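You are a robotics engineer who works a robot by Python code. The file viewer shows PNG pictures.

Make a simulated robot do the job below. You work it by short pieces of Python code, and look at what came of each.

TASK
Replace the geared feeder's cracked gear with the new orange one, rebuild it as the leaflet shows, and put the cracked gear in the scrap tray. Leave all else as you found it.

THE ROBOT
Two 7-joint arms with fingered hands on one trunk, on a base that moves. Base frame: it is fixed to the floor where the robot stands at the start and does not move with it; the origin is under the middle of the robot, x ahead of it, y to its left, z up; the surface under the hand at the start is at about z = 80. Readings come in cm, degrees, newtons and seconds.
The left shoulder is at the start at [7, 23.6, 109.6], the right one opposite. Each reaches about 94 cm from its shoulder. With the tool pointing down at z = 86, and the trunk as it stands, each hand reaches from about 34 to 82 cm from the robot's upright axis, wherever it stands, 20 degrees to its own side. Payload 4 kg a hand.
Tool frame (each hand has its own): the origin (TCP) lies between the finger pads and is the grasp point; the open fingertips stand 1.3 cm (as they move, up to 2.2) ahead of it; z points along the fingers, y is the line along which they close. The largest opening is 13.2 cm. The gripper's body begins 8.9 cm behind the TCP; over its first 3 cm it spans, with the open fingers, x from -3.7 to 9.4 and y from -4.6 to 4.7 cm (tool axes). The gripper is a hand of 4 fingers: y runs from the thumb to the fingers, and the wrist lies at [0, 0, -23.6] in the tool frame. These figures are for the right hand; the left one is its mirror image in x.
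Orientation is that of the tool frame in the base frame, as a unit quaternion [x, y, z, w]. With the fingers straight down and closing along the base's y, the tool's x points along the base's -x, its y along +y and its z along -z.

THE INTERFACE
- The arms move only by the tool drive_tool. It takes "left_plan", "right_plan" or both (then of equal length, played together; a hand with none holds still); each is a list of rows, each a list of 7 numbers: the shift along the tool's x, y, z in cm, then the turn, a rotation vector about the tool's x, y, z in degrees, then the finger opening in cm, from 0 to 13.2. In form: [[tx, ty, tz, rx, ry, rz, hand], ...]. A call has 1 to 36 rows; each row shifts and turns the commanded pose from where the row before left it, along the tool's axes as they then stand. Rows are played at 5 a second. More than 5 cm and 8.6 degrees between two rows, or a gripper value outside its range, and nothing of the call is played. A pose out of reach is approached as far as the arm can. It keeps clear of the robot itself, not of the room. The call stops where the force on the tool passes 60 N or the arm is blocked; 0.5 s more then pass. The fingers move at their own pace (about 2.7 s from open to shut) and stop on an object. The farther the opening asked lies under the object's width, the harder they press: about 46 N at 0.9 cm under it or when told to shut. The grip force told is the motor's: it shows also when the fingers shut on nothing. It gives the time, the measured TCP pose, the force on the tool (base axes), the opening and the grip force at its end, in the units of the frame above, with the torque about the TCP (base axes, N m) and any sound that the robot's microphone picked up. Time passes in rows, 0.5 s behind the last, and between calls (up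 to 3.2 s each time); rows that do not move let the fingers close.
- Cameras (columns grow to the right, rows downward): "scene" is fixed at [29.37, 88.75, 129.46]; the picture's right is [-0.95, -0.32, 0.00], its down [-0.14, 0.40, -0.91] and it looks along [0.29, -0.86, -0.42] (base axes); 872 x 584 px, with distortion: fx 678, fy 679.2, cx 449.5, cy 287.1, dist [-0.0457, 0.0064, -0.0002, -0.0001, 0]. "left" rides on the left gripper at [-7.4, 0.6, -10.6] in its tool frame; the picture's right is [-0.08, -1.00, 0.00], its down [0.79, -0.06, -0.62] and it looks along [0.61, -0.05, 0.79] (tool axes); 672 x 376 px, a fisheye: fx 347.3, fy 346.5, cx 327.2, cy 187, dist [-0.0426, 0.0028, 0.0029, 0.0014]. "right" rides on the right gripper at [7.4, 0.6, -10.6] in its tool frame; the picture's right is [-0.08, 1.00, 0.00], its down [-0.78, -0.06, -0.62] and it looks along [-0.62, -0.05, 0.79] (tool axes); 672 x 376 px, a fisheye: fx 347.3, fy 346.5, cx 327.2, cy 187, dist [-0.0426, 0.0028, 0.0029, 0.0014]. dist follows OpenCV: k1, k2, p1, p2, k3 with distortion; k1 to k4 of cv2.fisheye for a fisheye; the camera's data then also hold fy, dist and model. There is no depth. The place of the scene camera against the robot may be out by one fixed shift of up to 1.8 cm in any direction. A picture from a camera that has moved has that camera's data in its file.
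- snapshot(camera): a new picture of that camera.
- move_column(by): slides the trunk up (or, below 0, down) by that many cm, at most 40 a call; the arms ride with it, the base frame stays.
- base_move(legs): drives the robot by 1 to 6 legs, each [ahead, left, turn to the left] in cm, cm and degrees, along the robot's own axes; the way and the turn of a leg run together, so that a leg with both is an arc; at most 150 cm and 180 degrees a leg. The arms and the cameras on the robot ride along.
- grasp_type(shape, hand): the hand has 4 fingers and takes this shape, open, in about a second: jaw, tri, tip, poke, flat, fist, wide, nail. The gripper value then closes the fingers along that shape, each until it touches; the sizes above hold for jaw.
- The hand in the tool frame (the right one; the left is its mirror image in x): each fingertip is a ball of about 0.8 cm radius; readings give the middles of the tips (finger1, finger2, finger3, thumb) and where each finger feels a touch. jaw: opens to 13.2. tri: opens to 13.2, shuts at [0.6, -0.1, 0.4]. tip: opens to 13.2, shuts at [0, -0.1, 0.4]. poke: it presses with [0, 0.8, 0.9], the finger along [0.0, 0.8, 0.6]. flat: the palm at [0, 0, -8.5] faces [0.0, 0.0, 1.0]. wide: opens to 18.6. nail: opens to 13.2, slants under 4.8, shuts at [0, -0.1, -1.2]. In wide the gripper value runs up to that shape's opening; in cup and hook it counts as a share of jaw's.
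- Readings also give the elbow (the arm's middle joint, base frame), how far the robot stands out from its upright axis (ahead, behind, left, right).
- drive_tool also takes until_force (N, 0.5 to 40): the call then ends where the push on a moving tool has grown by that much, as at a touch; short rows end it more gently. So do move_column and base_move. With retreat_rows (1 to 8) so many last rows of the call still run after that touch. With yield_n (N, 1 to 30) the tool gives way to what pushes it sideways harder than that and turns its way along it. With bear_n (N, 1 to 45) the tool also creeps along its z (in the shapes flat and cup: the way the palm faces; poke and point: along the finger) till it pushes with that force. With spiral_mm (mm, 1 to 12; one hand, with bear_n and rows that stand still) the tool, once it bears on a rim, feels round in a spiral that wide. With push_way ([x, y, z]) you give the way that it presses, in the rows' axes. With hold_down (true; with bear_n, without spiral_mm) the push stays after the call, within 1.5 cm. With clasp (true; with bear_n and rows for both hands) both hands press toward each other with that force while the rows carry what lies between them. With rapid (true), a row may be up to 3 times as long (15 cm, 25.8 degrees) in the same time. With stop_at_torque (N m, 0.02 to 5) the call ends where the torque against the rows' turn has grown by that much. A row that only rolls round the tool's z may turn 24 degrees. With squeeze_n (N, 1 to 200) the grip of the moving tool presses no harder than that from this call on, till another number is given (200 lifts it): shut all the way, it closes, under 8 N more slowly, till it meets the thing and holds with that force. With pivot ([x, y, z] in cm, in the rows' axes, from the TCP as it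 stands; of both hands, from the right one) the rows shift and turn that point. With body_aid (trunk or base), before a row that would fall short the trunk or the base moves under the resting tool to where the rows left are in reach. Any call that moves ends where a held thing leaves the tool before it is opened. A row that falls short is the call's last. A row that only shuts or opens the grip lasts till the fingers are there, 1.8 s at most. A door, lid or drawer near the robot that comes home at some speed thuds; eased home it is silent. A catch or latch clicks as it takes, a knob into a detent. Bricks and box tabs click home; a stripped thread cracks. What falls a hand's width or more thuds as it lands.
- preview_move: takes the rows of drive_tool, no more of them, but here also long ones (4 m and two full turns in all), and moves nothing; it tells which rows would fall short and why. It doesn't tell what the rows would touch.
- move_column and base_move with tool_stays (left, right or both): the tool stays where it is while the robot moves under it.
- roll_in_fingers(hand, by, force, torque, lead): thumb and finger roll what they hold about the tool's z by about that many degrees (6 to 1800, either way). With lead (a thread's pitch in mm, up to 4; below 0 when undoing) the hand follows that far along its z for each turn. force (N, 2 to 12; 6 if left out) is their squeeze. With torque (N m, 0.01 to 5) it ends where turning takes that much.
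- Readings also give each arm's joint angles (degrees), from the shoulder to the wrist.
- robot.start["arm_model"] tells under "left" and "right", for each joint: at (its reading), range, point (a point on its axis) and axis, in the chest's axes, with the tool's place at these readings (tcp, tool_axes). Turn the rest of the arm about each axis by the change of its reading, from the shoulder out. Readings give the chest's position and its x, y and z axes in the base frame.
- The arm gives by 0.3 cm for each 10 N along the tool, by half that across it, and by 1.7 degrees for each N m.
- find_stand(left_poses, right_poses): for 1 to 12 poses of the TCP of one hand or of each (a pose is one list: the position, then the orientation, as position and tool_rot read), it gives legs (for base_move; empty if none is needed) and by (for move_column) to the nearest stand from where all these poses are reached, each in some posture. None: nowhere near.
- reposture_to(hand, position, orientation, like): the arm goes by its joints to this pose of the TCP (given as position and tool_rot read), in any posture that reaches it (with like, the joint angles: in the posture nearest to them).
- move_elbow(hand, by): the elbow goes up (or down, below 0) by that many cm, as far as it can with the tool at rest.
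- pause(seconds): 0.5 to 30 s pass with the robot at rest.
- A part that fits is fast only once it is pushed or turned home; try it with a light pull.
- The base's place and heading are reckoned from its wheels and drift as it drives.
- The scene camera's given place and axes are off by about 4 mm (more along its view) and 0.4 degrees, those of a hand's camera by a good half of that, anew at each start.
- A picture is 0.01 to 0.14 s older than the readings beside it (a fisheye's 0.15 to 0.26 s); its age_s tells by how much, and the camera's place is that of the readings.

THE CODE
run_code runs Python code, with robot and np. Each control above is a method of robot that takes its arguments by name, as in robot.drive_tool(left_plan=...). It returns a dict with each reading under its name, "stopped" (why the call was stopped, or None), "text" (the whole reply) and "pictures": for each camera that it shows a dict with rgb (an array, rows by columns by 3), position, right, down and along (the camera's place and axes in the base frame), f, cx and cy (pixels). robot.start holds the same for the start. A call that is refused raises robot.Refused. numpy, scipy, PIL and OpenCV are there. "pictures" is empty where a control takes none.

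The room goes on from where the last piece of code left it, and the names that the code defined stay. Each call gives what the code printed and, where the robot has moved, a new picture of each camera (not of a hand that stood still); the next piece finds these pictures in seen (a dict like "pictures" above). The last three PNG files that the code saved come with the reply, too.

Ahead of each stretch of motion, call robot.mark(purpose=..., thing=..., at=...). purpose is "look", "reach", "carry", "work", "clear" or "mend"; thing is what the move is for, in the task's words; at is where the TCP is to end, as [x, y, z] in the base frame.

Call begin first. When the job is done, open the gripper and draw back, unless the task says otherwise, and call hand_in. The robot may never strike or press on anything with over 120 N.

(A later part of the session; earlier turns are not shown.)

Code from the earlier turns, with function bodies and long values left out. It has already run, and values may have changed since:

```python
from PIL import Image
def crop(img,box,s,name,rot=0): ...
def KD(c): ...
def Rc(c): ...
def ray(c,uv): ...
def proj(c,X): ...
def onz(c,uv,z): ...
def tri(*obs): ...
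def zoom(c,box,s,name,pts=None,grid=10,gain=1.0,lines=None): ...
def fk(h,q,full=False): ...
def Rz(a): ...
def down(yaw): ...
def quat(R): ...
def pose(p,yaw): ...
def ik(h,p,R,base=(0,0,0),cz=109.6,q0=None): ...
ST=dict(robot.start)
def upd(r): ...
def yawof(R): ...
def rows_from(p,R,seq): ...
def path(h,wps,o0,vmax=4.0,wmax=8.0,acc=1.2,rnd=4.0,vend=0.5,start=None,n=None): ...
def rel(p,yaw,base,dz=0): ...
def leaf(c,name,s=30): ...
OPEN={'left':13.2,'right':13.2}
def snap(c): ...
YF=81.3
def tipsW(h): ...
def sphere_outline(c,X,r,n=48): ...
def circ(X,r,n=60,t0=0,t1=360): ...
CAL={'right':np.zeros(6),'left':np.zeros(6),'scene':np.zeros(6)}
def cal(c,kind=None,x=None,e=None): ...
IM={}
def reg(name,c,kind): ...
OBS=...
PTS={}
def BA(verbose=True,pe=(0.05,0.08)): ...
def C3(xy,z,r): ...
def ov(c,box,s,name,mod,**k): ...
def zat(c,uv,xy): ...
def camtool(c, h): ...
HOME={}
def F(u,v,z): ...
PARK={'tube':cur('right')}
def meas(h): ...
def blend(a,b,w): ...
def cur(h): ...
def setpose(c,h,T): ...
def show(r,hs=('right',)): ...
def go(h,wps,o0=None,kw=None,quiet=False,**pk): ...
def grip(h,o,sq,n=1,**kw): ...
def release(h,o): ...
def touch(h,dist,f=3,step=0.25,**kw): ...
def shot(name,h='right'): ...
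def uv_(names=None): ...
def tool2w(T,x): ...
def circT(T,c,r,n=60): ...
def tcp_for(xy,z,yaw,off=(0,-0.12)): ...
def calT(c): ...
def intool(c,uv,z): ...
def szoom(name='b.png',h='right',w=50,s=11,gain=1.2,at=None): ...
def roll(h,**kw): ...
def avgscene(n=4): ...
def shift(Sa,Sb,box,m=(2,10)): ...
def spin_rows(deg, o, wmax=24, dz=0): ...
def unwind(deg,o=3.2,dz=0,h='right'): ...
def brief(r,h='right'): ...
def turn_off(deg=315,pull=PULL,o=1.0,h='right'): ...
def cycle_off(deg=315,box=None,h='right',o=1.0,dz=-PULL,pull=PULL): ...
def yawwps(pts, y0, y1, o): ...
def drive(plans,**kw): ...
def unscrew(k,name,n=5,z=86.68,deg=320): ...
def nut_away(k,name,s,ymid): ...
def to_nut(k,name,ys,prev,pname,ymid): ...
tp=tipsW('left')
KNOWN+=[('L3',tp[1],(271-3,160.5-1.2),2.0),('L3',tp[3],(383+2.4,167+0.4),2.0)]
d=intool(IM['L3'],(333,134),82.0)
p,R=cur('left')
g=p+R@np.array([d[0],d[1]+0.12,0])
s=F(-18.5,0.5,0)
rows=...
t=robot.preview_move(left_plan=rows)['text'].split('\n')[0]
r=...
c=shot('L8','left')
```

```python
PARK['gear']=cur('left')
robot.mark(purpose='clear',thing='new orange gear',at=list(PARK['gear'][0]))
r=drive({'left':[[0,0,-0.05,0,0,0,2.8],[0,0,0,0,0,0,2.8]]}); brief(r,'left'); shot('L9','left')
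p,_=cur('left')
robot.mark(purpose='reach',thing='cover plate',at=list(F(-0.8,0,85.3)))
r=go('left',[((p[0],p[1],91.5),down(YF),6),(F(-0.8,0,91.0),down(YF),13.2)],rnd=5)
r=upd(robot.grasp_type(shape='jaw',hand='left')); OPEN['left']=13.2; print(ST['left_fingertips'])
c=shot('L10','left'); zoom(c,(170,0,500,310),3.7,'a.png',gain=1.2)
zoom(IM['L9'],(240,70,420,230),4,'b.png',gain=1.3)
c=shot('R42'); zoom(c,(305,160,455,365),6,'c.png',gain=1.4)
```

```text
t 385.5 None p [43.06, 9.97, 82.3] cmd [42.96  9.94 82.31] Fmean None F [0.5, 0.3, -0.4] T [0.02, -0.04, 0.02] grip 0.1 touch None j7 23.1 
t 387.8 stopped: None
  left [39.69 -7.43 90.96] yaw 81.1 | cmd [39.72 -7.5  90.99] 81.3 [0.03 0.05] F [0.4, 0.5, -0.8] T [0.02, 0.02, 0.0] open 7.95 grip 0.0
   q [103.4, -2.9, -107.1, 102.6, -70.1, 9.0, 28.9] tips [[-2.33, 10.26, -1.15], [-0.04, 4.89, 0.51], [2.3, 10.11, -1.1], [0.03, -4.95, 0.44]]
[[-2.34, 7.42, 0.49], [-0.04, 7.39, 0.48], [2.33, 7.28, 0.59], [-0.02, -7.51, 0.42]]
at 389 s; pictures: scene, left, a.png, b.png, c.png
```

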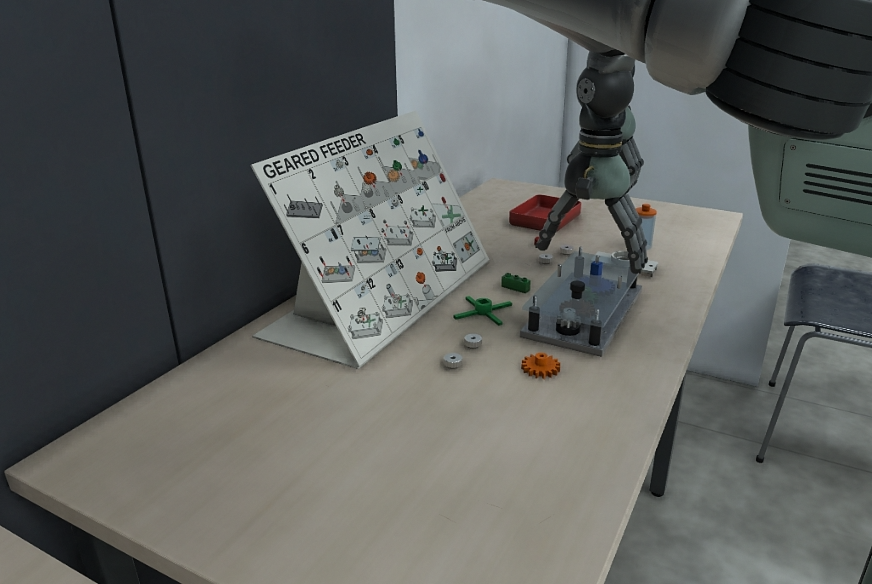

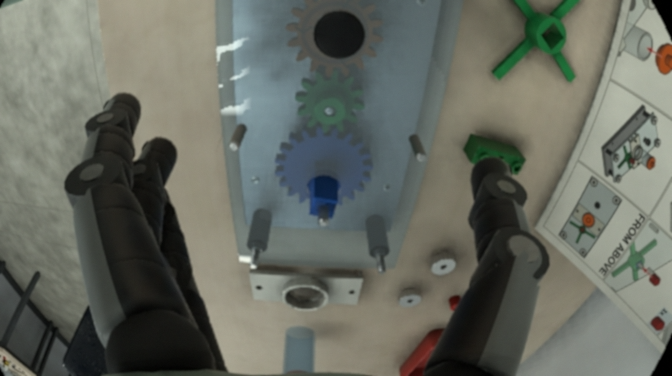

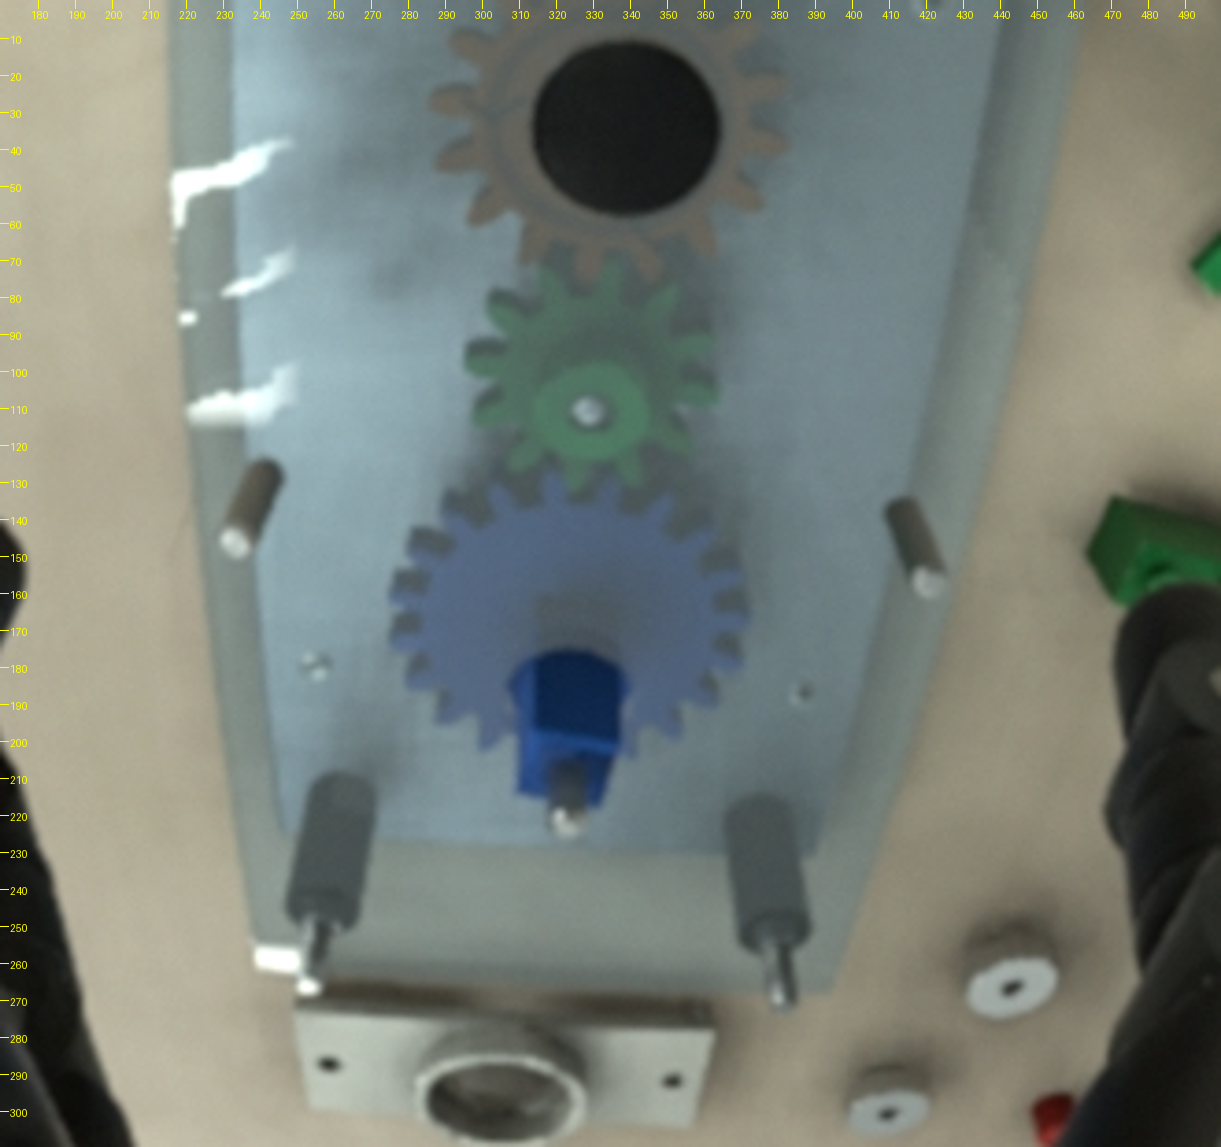

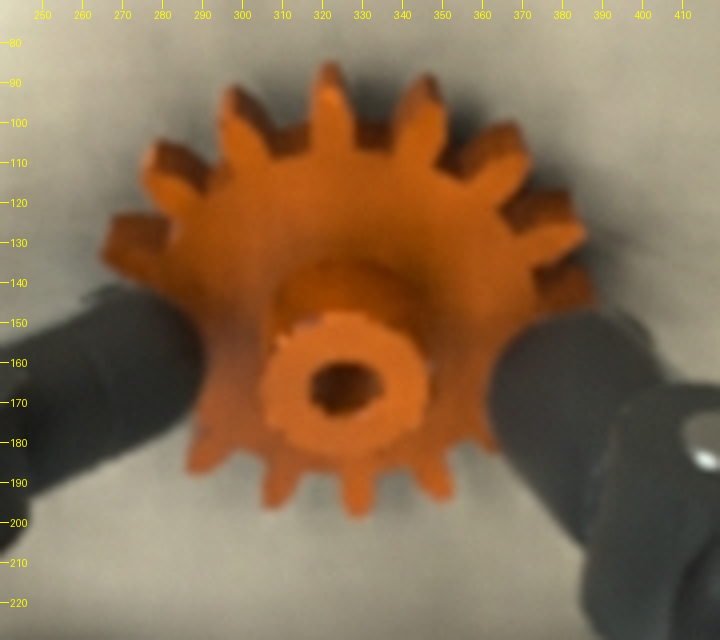

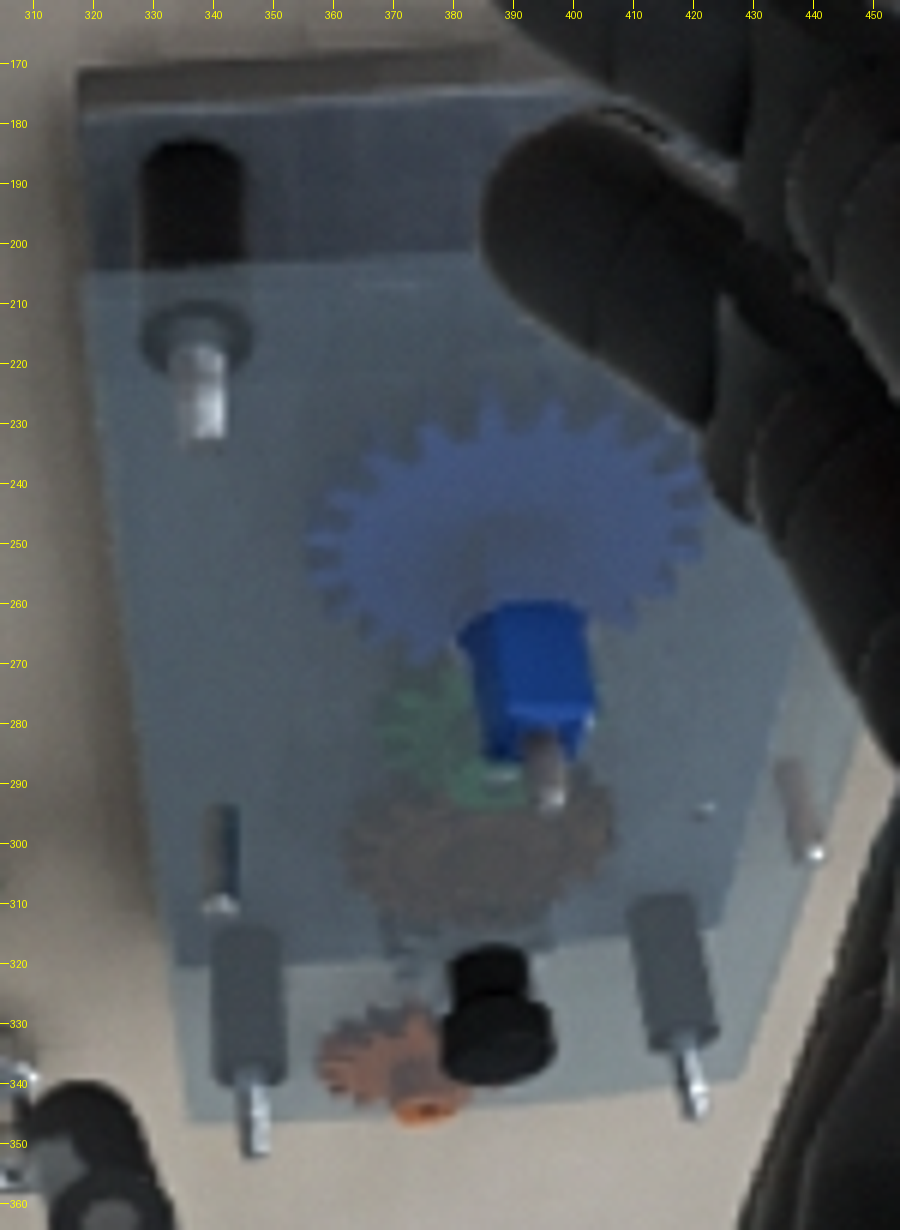

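```python
r=upd(robot.pause(seconds=0.5))
OBS['knob']['L10']=(338.7,34); OBS['dowF']['L10']=(420.3,156.7); OBS['dowN']['L10']=(233.3,146); OBS['axtop']['L10']=(323,221.7); OBS['scrD']['L10']=(255,179.3); OBS['scrC']['L10']=(386.7,186.7)
OBS['knob']['R42']=(387.3,334.3); OBS['dowF']['R42']=(341.2,310.5); OBS['dowN']['R42']=(440,301.3); OBS['axtop']['R42']=(396.3,293)
OBS['dowFb']={'L10':(413,137.7),'R42':(341.3,295),'R15':(304.6,204),'R10':(250,151),'R24':(300.3,279)}
OBS['dowNb']={'L10':(241.7,127.5),'R42':(435.5,287.5),'R15':(445.3,113),'R10':(401,140.5),'R23':(47,9.5)}
OBS['gax']={'L10':(328.7,110.3),'R23':(101.3,81)}
OBS['stC']={'L10':(381,271.3),'R42':(338.3,231.3)}
BA(False,pe=(0.07,0.12)); print(CAL); uv_(); print(IM['L10']['err'])
def box(u0,u1,v0,v1,z,n=25):
    cs=[F(u0,v0,z),F(u1,v0,z),F(u1,v1,z),F(u0,v1,z),F(u0,v0,z)]
    return np.concatenate([np.linspace(a,b,n) for a,b in zip(cs[:-1],cs[1:])])
mod=[box(-11.95,11.85,-5.75,5.8,z) for z in (84.7,85.1)]
S42=avgscene(); ov(S42,(515,285,625,345),11,'a.png',mod,gain=1.3); zoom(S42,(515,285,625,345),11,'b.png',gain=1.3)
ov(IM['L10'],(170,0,500,310),3.7,'c.png',mod,gain=1.2)
```

```text
{'right': array([ 0.14,  0.24,  0.08, -0.06,  0.13, -0.3 ]), 'left': array([ 0.04, -0.07, -0.35,  0.01, -0.12, -0.06]), 'scene': array([ 0.4 ,  0.43,  0.32,  0.01, -0.12, -0.01])}
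A u -10.71 v 4.60 z 86.54
B u -10.70 v -4.56 z 86.55
C u 10.59 v 4.66 z 86.54
D u 10.61 v -4.50 z 86.55
dowF u 0.47 v 4.84 z 87.21
dowN u 0.53 v -4.73 z 87.23
lidknob u 0.49 v 0.04 z 95.08
br1 u 2.84 v 5.62 z 86.56
br2 u 2.96 v -5.46 z 86.70
br3 u -1.98 v 5.62 z 86.54
br4 u -1.86 v -5.51 z 86.60
cap u 4.42 v 0.10 z 88.97
armF u 3.60 v 5.19 z 85.70
scrB u -6.88 v -4.99 z 81.28
knob u -5.43 v 0.06 z 87.32
scrD u 7.07 v -4.89 z 81.33
scrC u 7.05 v 5.01 z 81.34
scrA u -6.89 v 4.97 z 81.28
axle u -4.30 v -0.02 z 84.77
axtop u 4.44 v 0.06 z 88.22
pin u -8.60 v -0.00 z 84.52
gn u -52.34 v 35.39 z 82.03
dowFb u 0.46 v 4.82 z 85.24
dowNb u 0.53 v -4.72 z 85.32
gax u -0.40 v 0.04 z 84.45
stC u 10.72 v 4.66 z 86.52
[-0.04 -0.04 -0.04  0.02 -0.04 -0.  ]
at 389 s; pictures: scene, a.png, b.png, c.png
```

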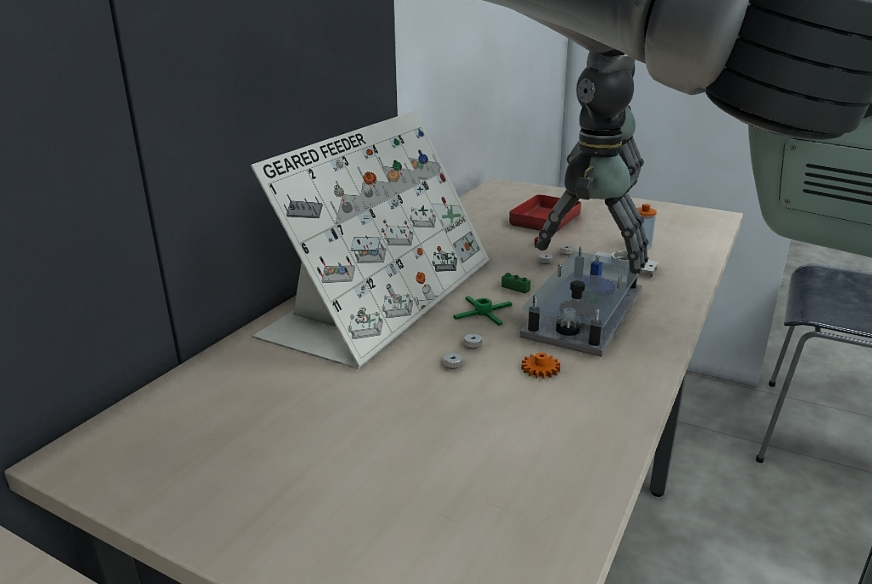

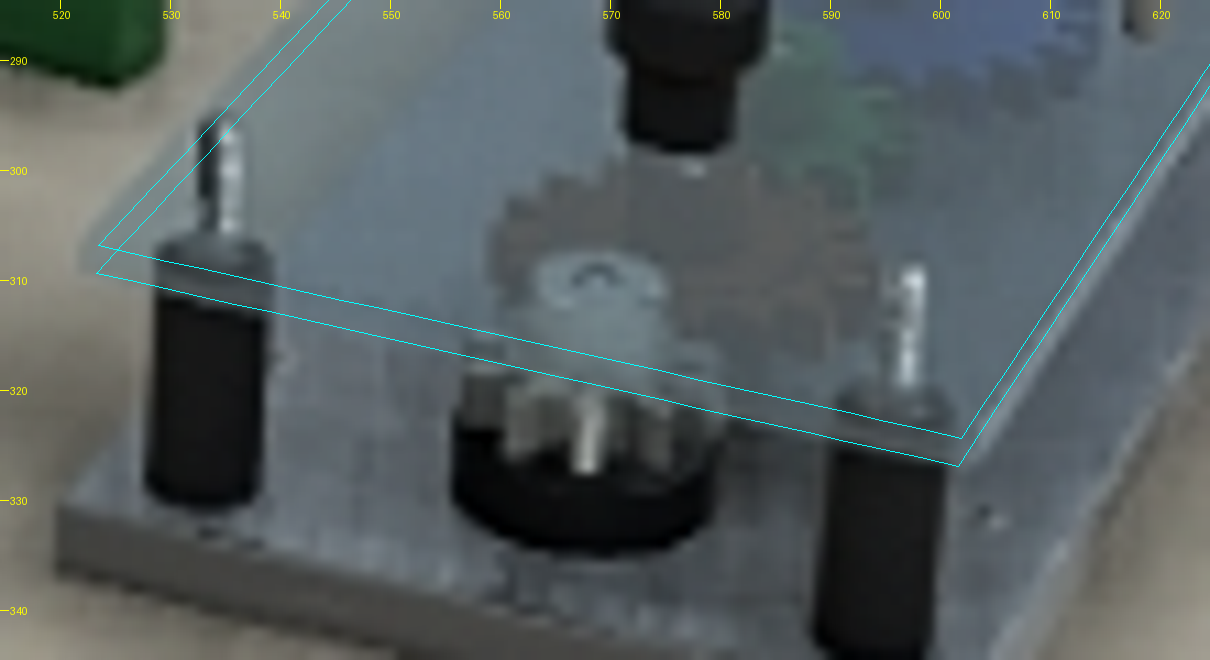

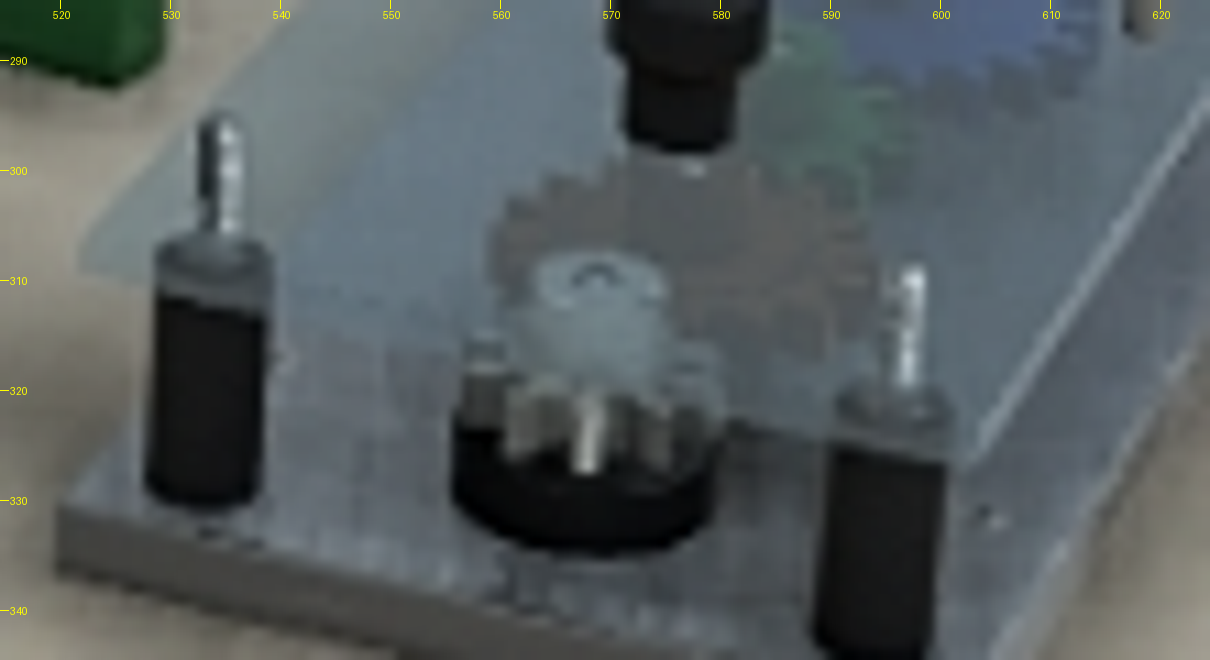

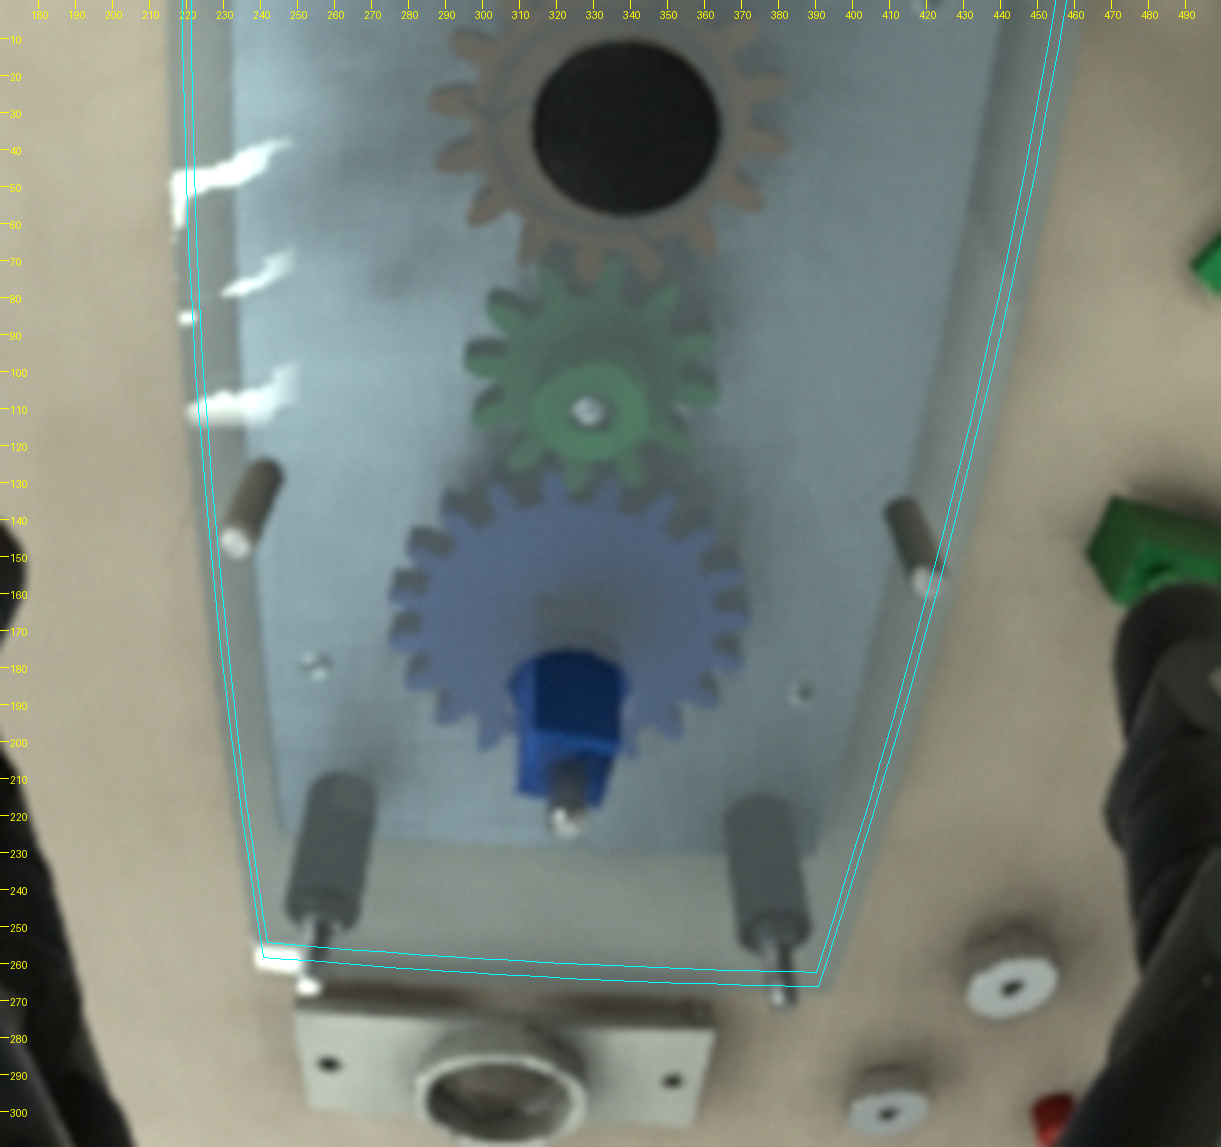

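```python
g=F(-0.7,-0.1,85.4)
robot.mark(purpose='reach',thing='cover plate',at=list(g))
r=go('left',[(g+[0,0,2.5],down(YF),13.2),(g,down(YF),13.2,0.5)],kw=dict(until_force=3),rnd=1)
if r['stopped'] is None:
    r=upd(robot.pause(seconds=0.5)); shot('L11','left')
    r=grip('left',10.5,18,n=4)
c=shot('L12','left'); zoom(c,(110,0,560,340),2.8,'a.png',gain=1.2); szoom('c.png',h='left',w=65,s=9);
```

```text
t 392.0 stopped: None
  left [39.68 -7.57 85.33] yaw 81.1 | cmd [39.62 -7.59 85.39] 81.3 [0.02 0.04] F [-0.1, -0.5, 0.1] T [0.01, 0.01, 0.02] open 13.16 grip 0.1
   q [98.4, -5.0, -112.4, 99.3, -66.1, 4.4, 27.5] tips [[-2.34, 7.42, 0.49], [-0.04, 7.39, 0.48], [2.33, 7.42, 0.5], [-0.03, -7.61, 0.33]]
t 394.2 stopped: None
  left [39.65 -7.56 85.42] yaw 81.1 | cmd [39.62 -7.59 85.39] 81.3 [0.02 0.04] F [2.6, -1.1, 1.1] T [-0.04, -0.03, 0.02] open 11.8 grip 18.4
   q [98.4, -5.0, -112.4, 99.4, -66.1, 4.2, 27.6] tips [[-2.3, 6.5, 0.62], [-0.03, 6.49, 0.58], [2.29, 6.54, 0.6], [0.02, -6.79, 0.46]]
    left_mean force [1.76, -0.43, 0.25]
    left_touch [[-2.3, 5.93, 0.53], [0.09, 5.85, 0.51], [2.29, 5.92, 0.55], [0.08, -6.09, 0.38]]
at 394 s; pictures: scene, left, a.png, c.png
```

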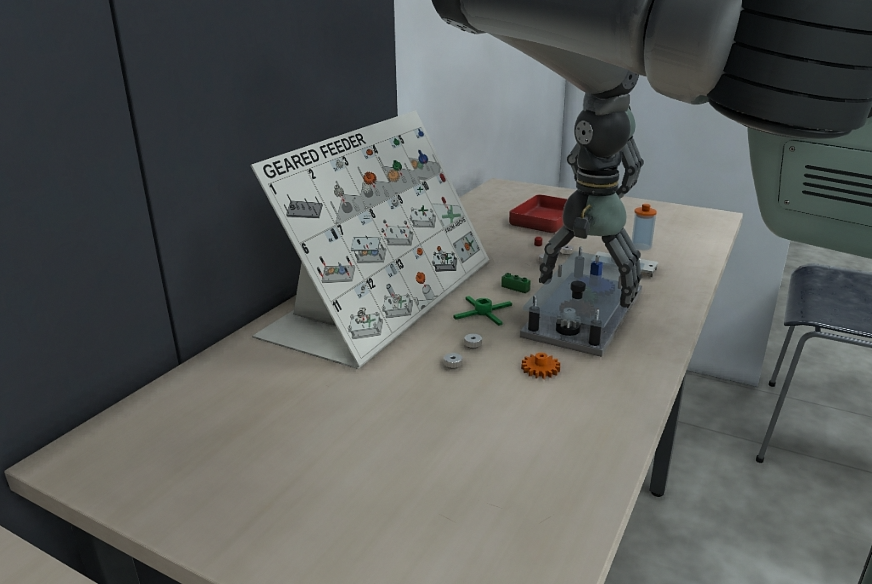

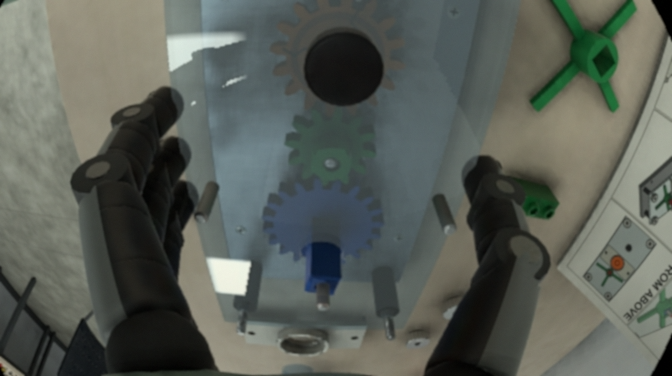

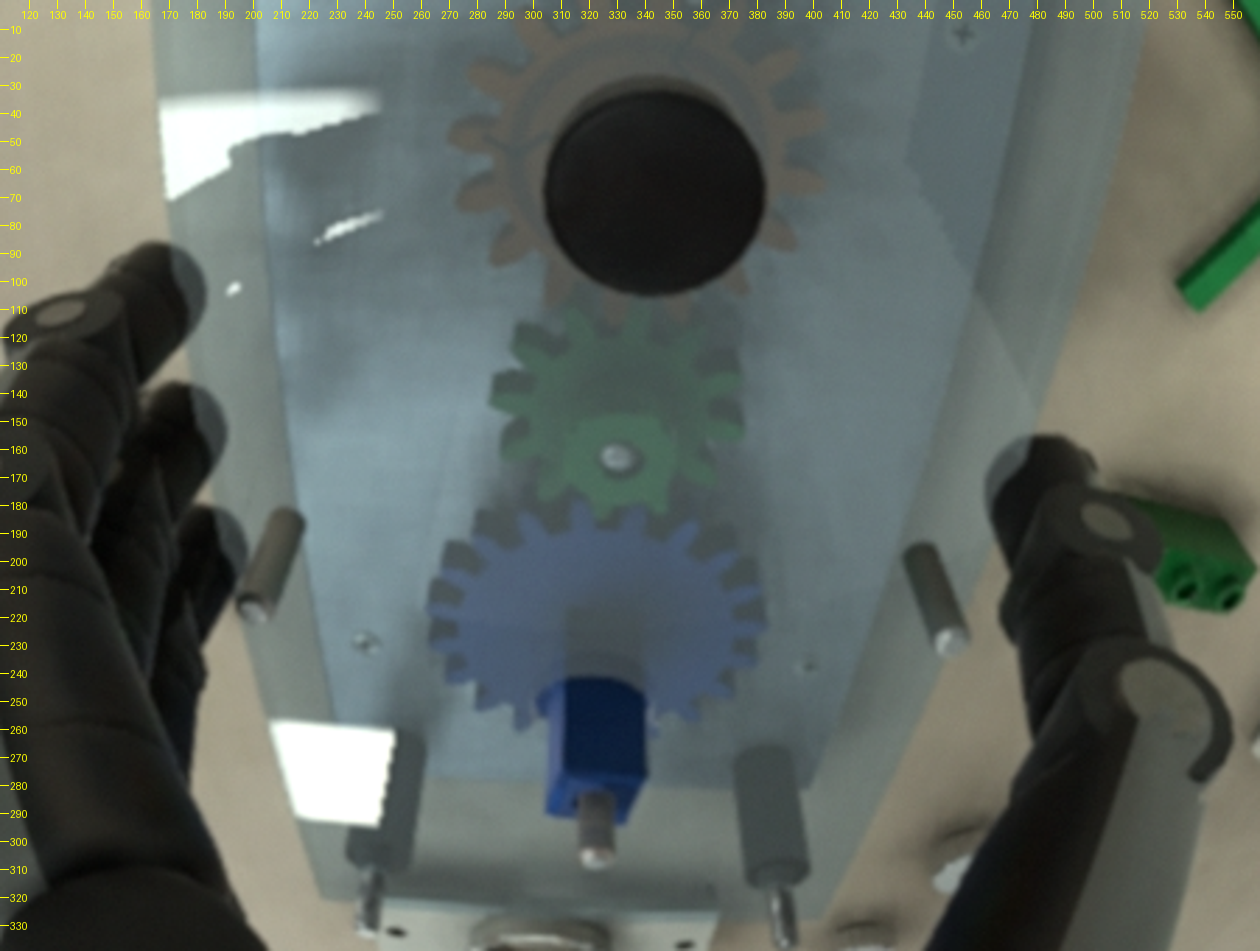

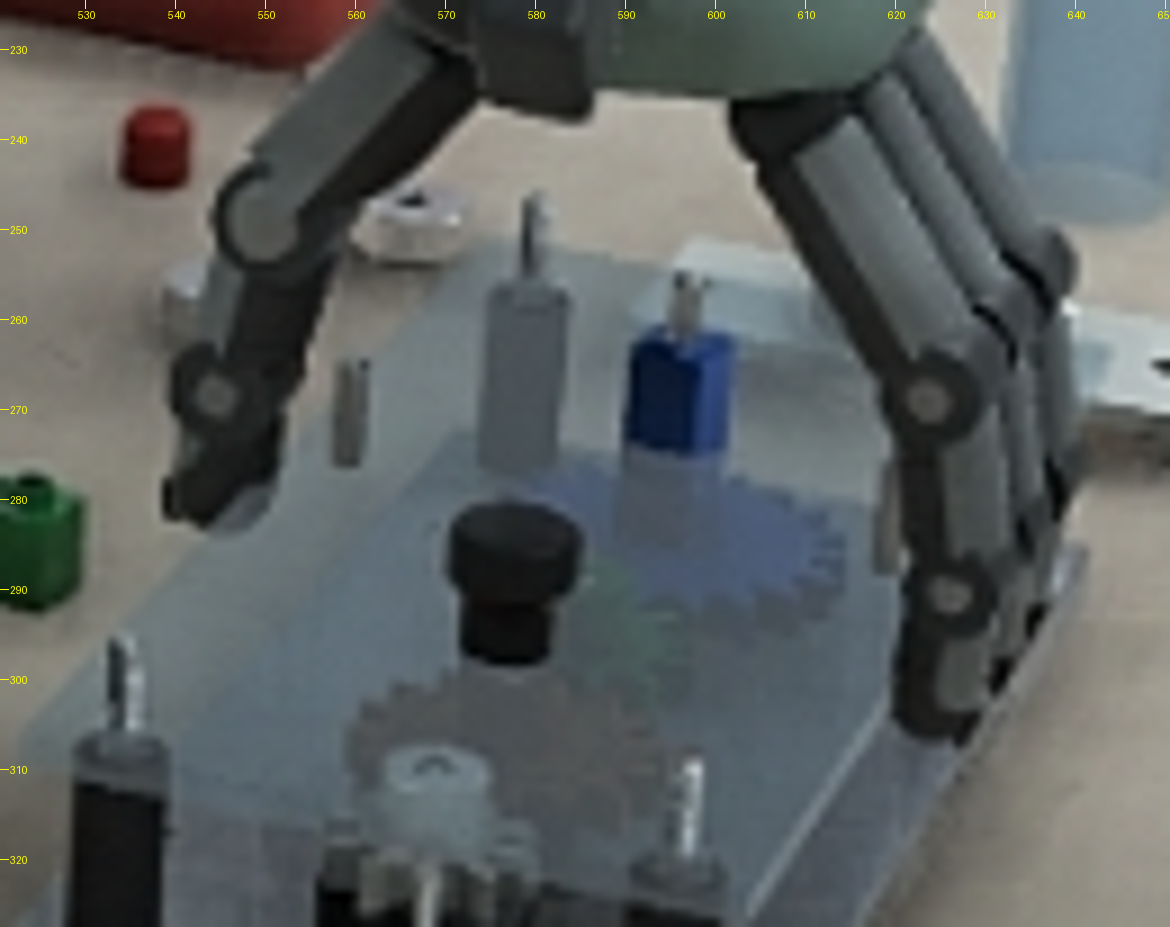

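```python
r=upd(robot.pause(seconds=0.5)); shot('L12','left')
HOME['cover']=cur('left')
robot.mark(purpose='carry',thing='cover plate',at=list(cur('left')[0]+[0,0,4.6]))
r=drive({'left':[[0,-0.04,-0.15,0,0,0,10.5]]+[[0,0,-0.25,0,0,0,10.5]]*7+[[0,0,-0.45,0,0,0,10.5]]*6},until_force=8); show(r,('left',))
r=upd(robot.pause(seconds=0.5)); print(r['left_mean force'],ST['left_ft_torque'])
c=shot('L13','left'); zoom(c,(110,0,560,340),2.8,'a.png',gain=1.2); szoom('c.png',h='left',w=75,s=8,at=F(0,0,85.5));
c=shot('R43'); zoom(c,(305,160,455,376),5,'b.png',gain=1.4)
```

```text
t 398.0 stopped: None
  left [39.66 -7.52 89.95] yaw 81.1 | cmd [39.66 -7.59 89.98] 81.2 [0.03 0.05] F [0.3, -0.1, -2.0] T [0.03, -0.02, 0.02] open 11.79 grip 18.3
   q [102.6, -3.4, -108.0, 101.9, -69.4, 8.3, 28.7] tips [[-2.3, 6.5, 0.62], [-0.03, 6.49, 0.58], [2.29, 6.54, 0.6], [-0.01, -6.72, 0.47]]
    left_touch [[-2.31, 5.94, 0.62], [0.06, 5.94, 0.52], [2.31, 5.92, 0.59], [0.03, -6.02, 0.34]]
[0.33, 0.15, -1.77] [0.02, 0.04, -0.01]
at 399 s; pictures: scene, left, a.png, c.png, b.png
```

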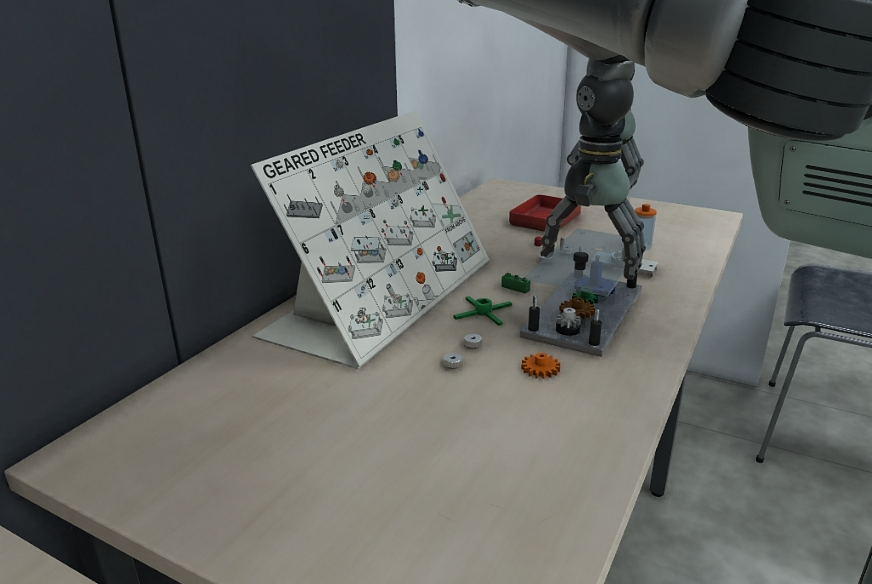

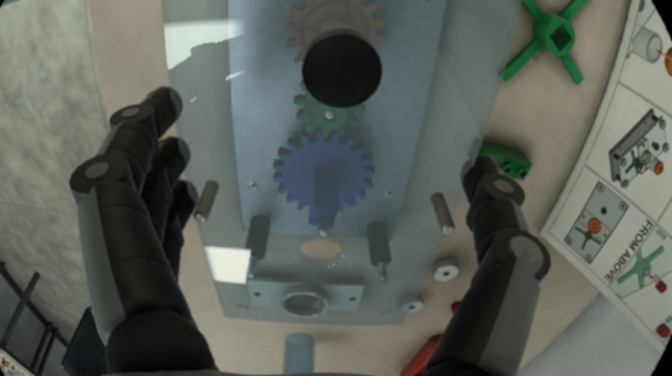

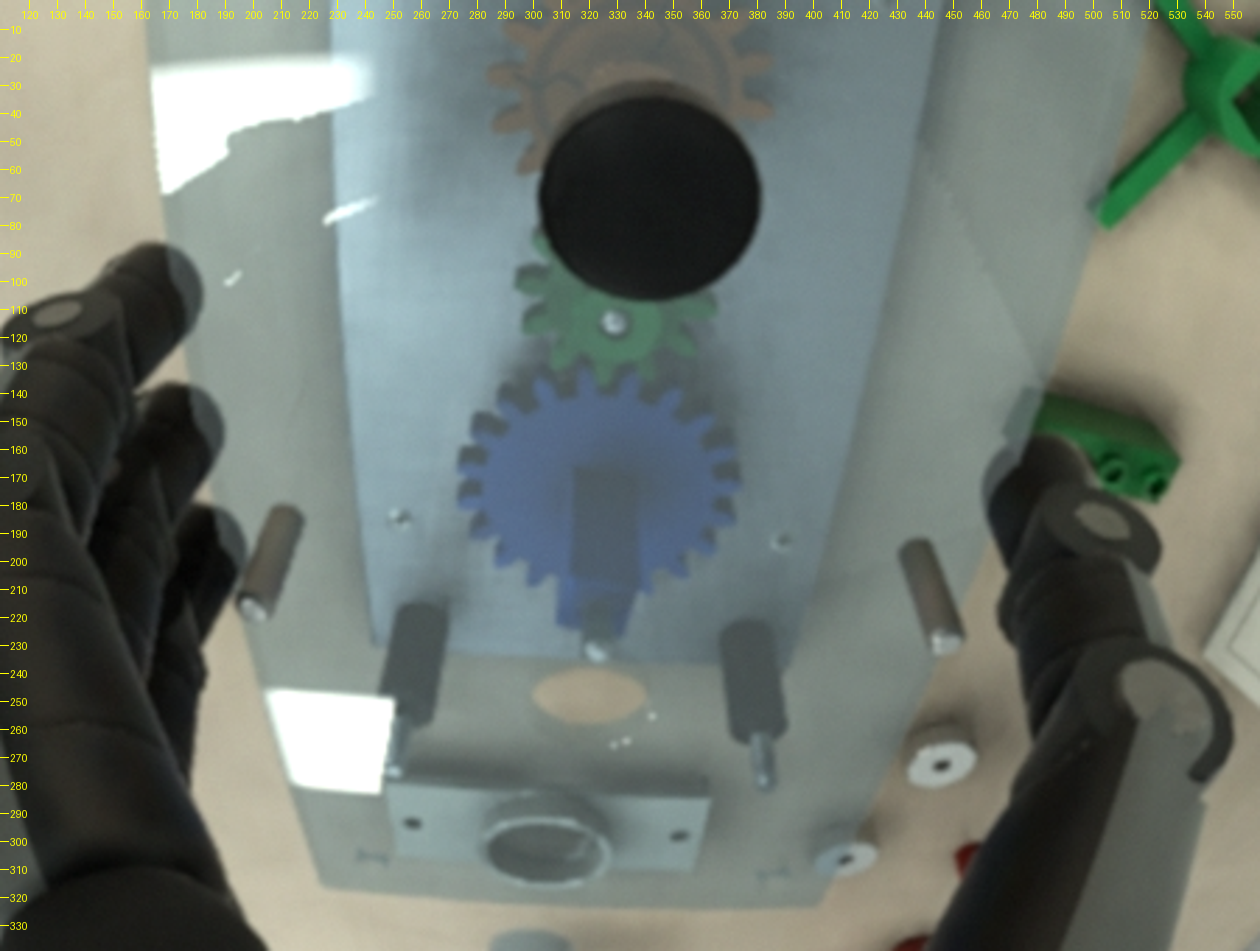

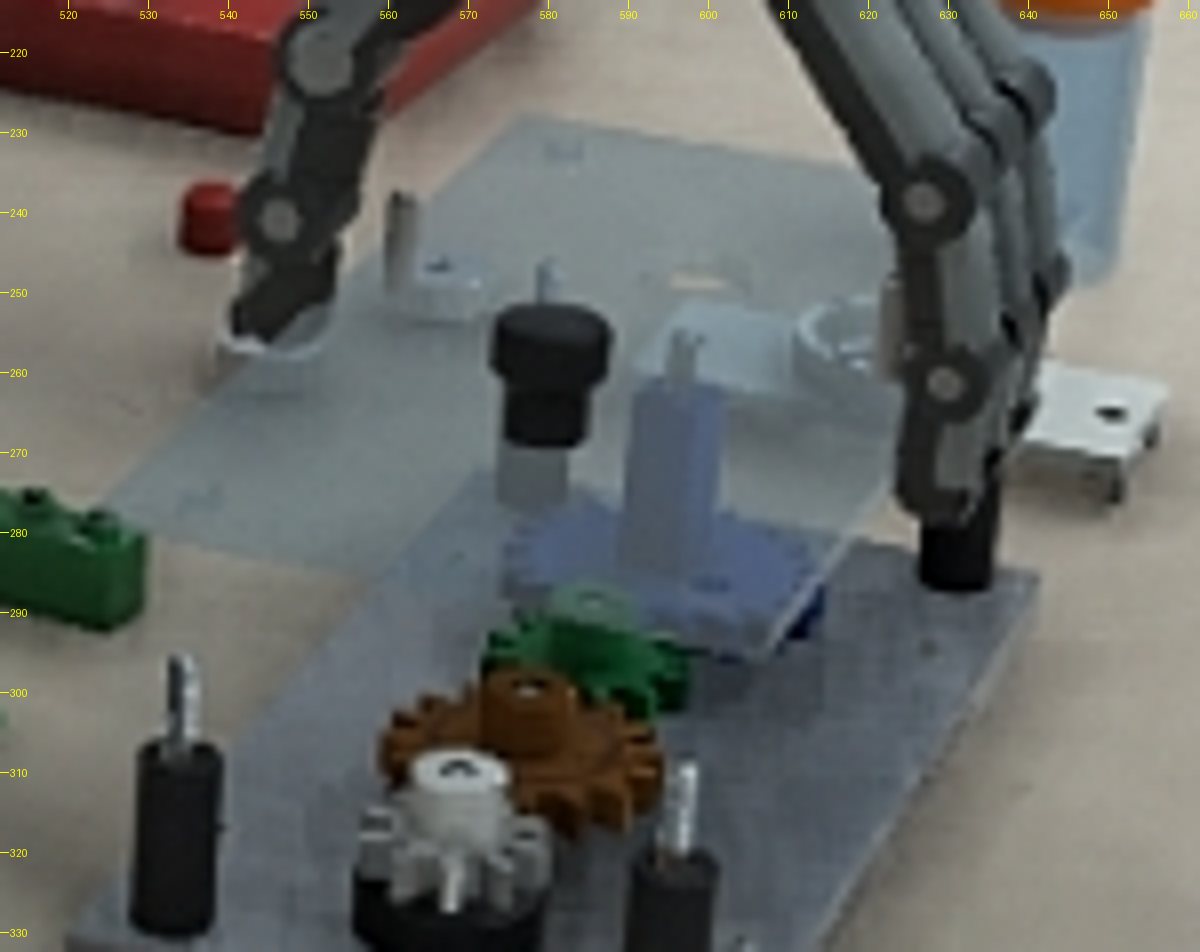

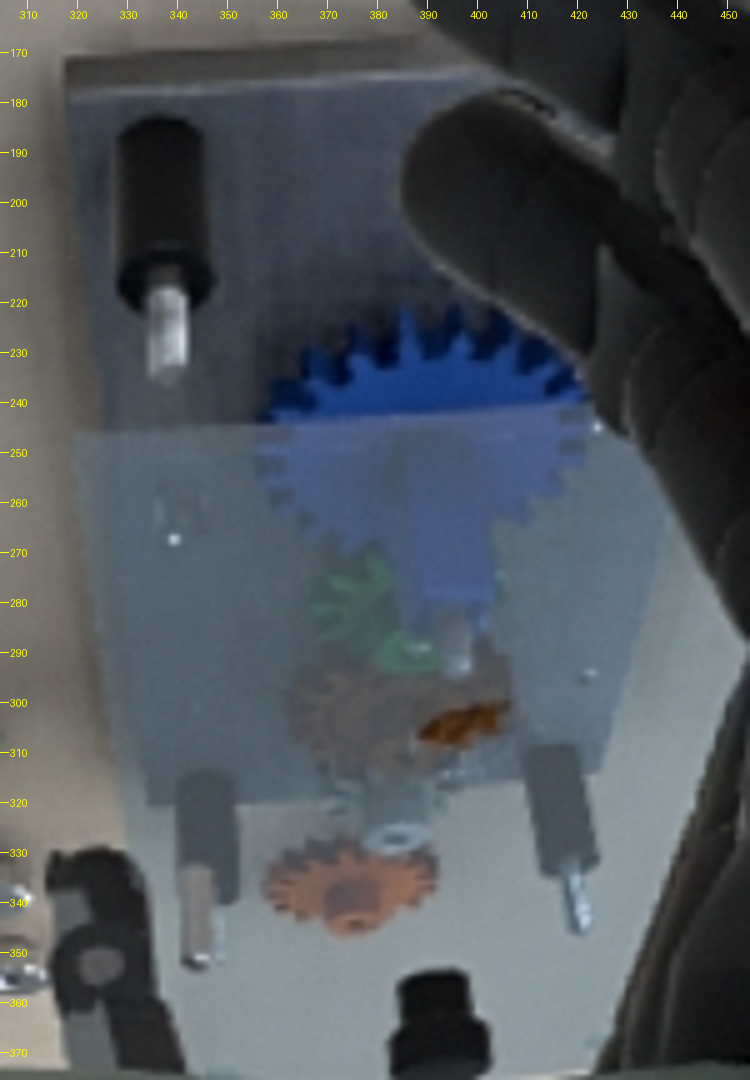

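```python
import inspect
S=snap('scene'); Image.fromarray(S['rgb']).save('a.png')
Image.fromarray(snap('left')['rgb']).resize((1344,752),Image.BICUBIC).save('b.png')
Image.fromarray(snap('right')['rgb']).resize((1344,752),Image.BICUBIC).save('c.png')
```

```text
at 399 s; pictures: a.png, b.png, c.png
```

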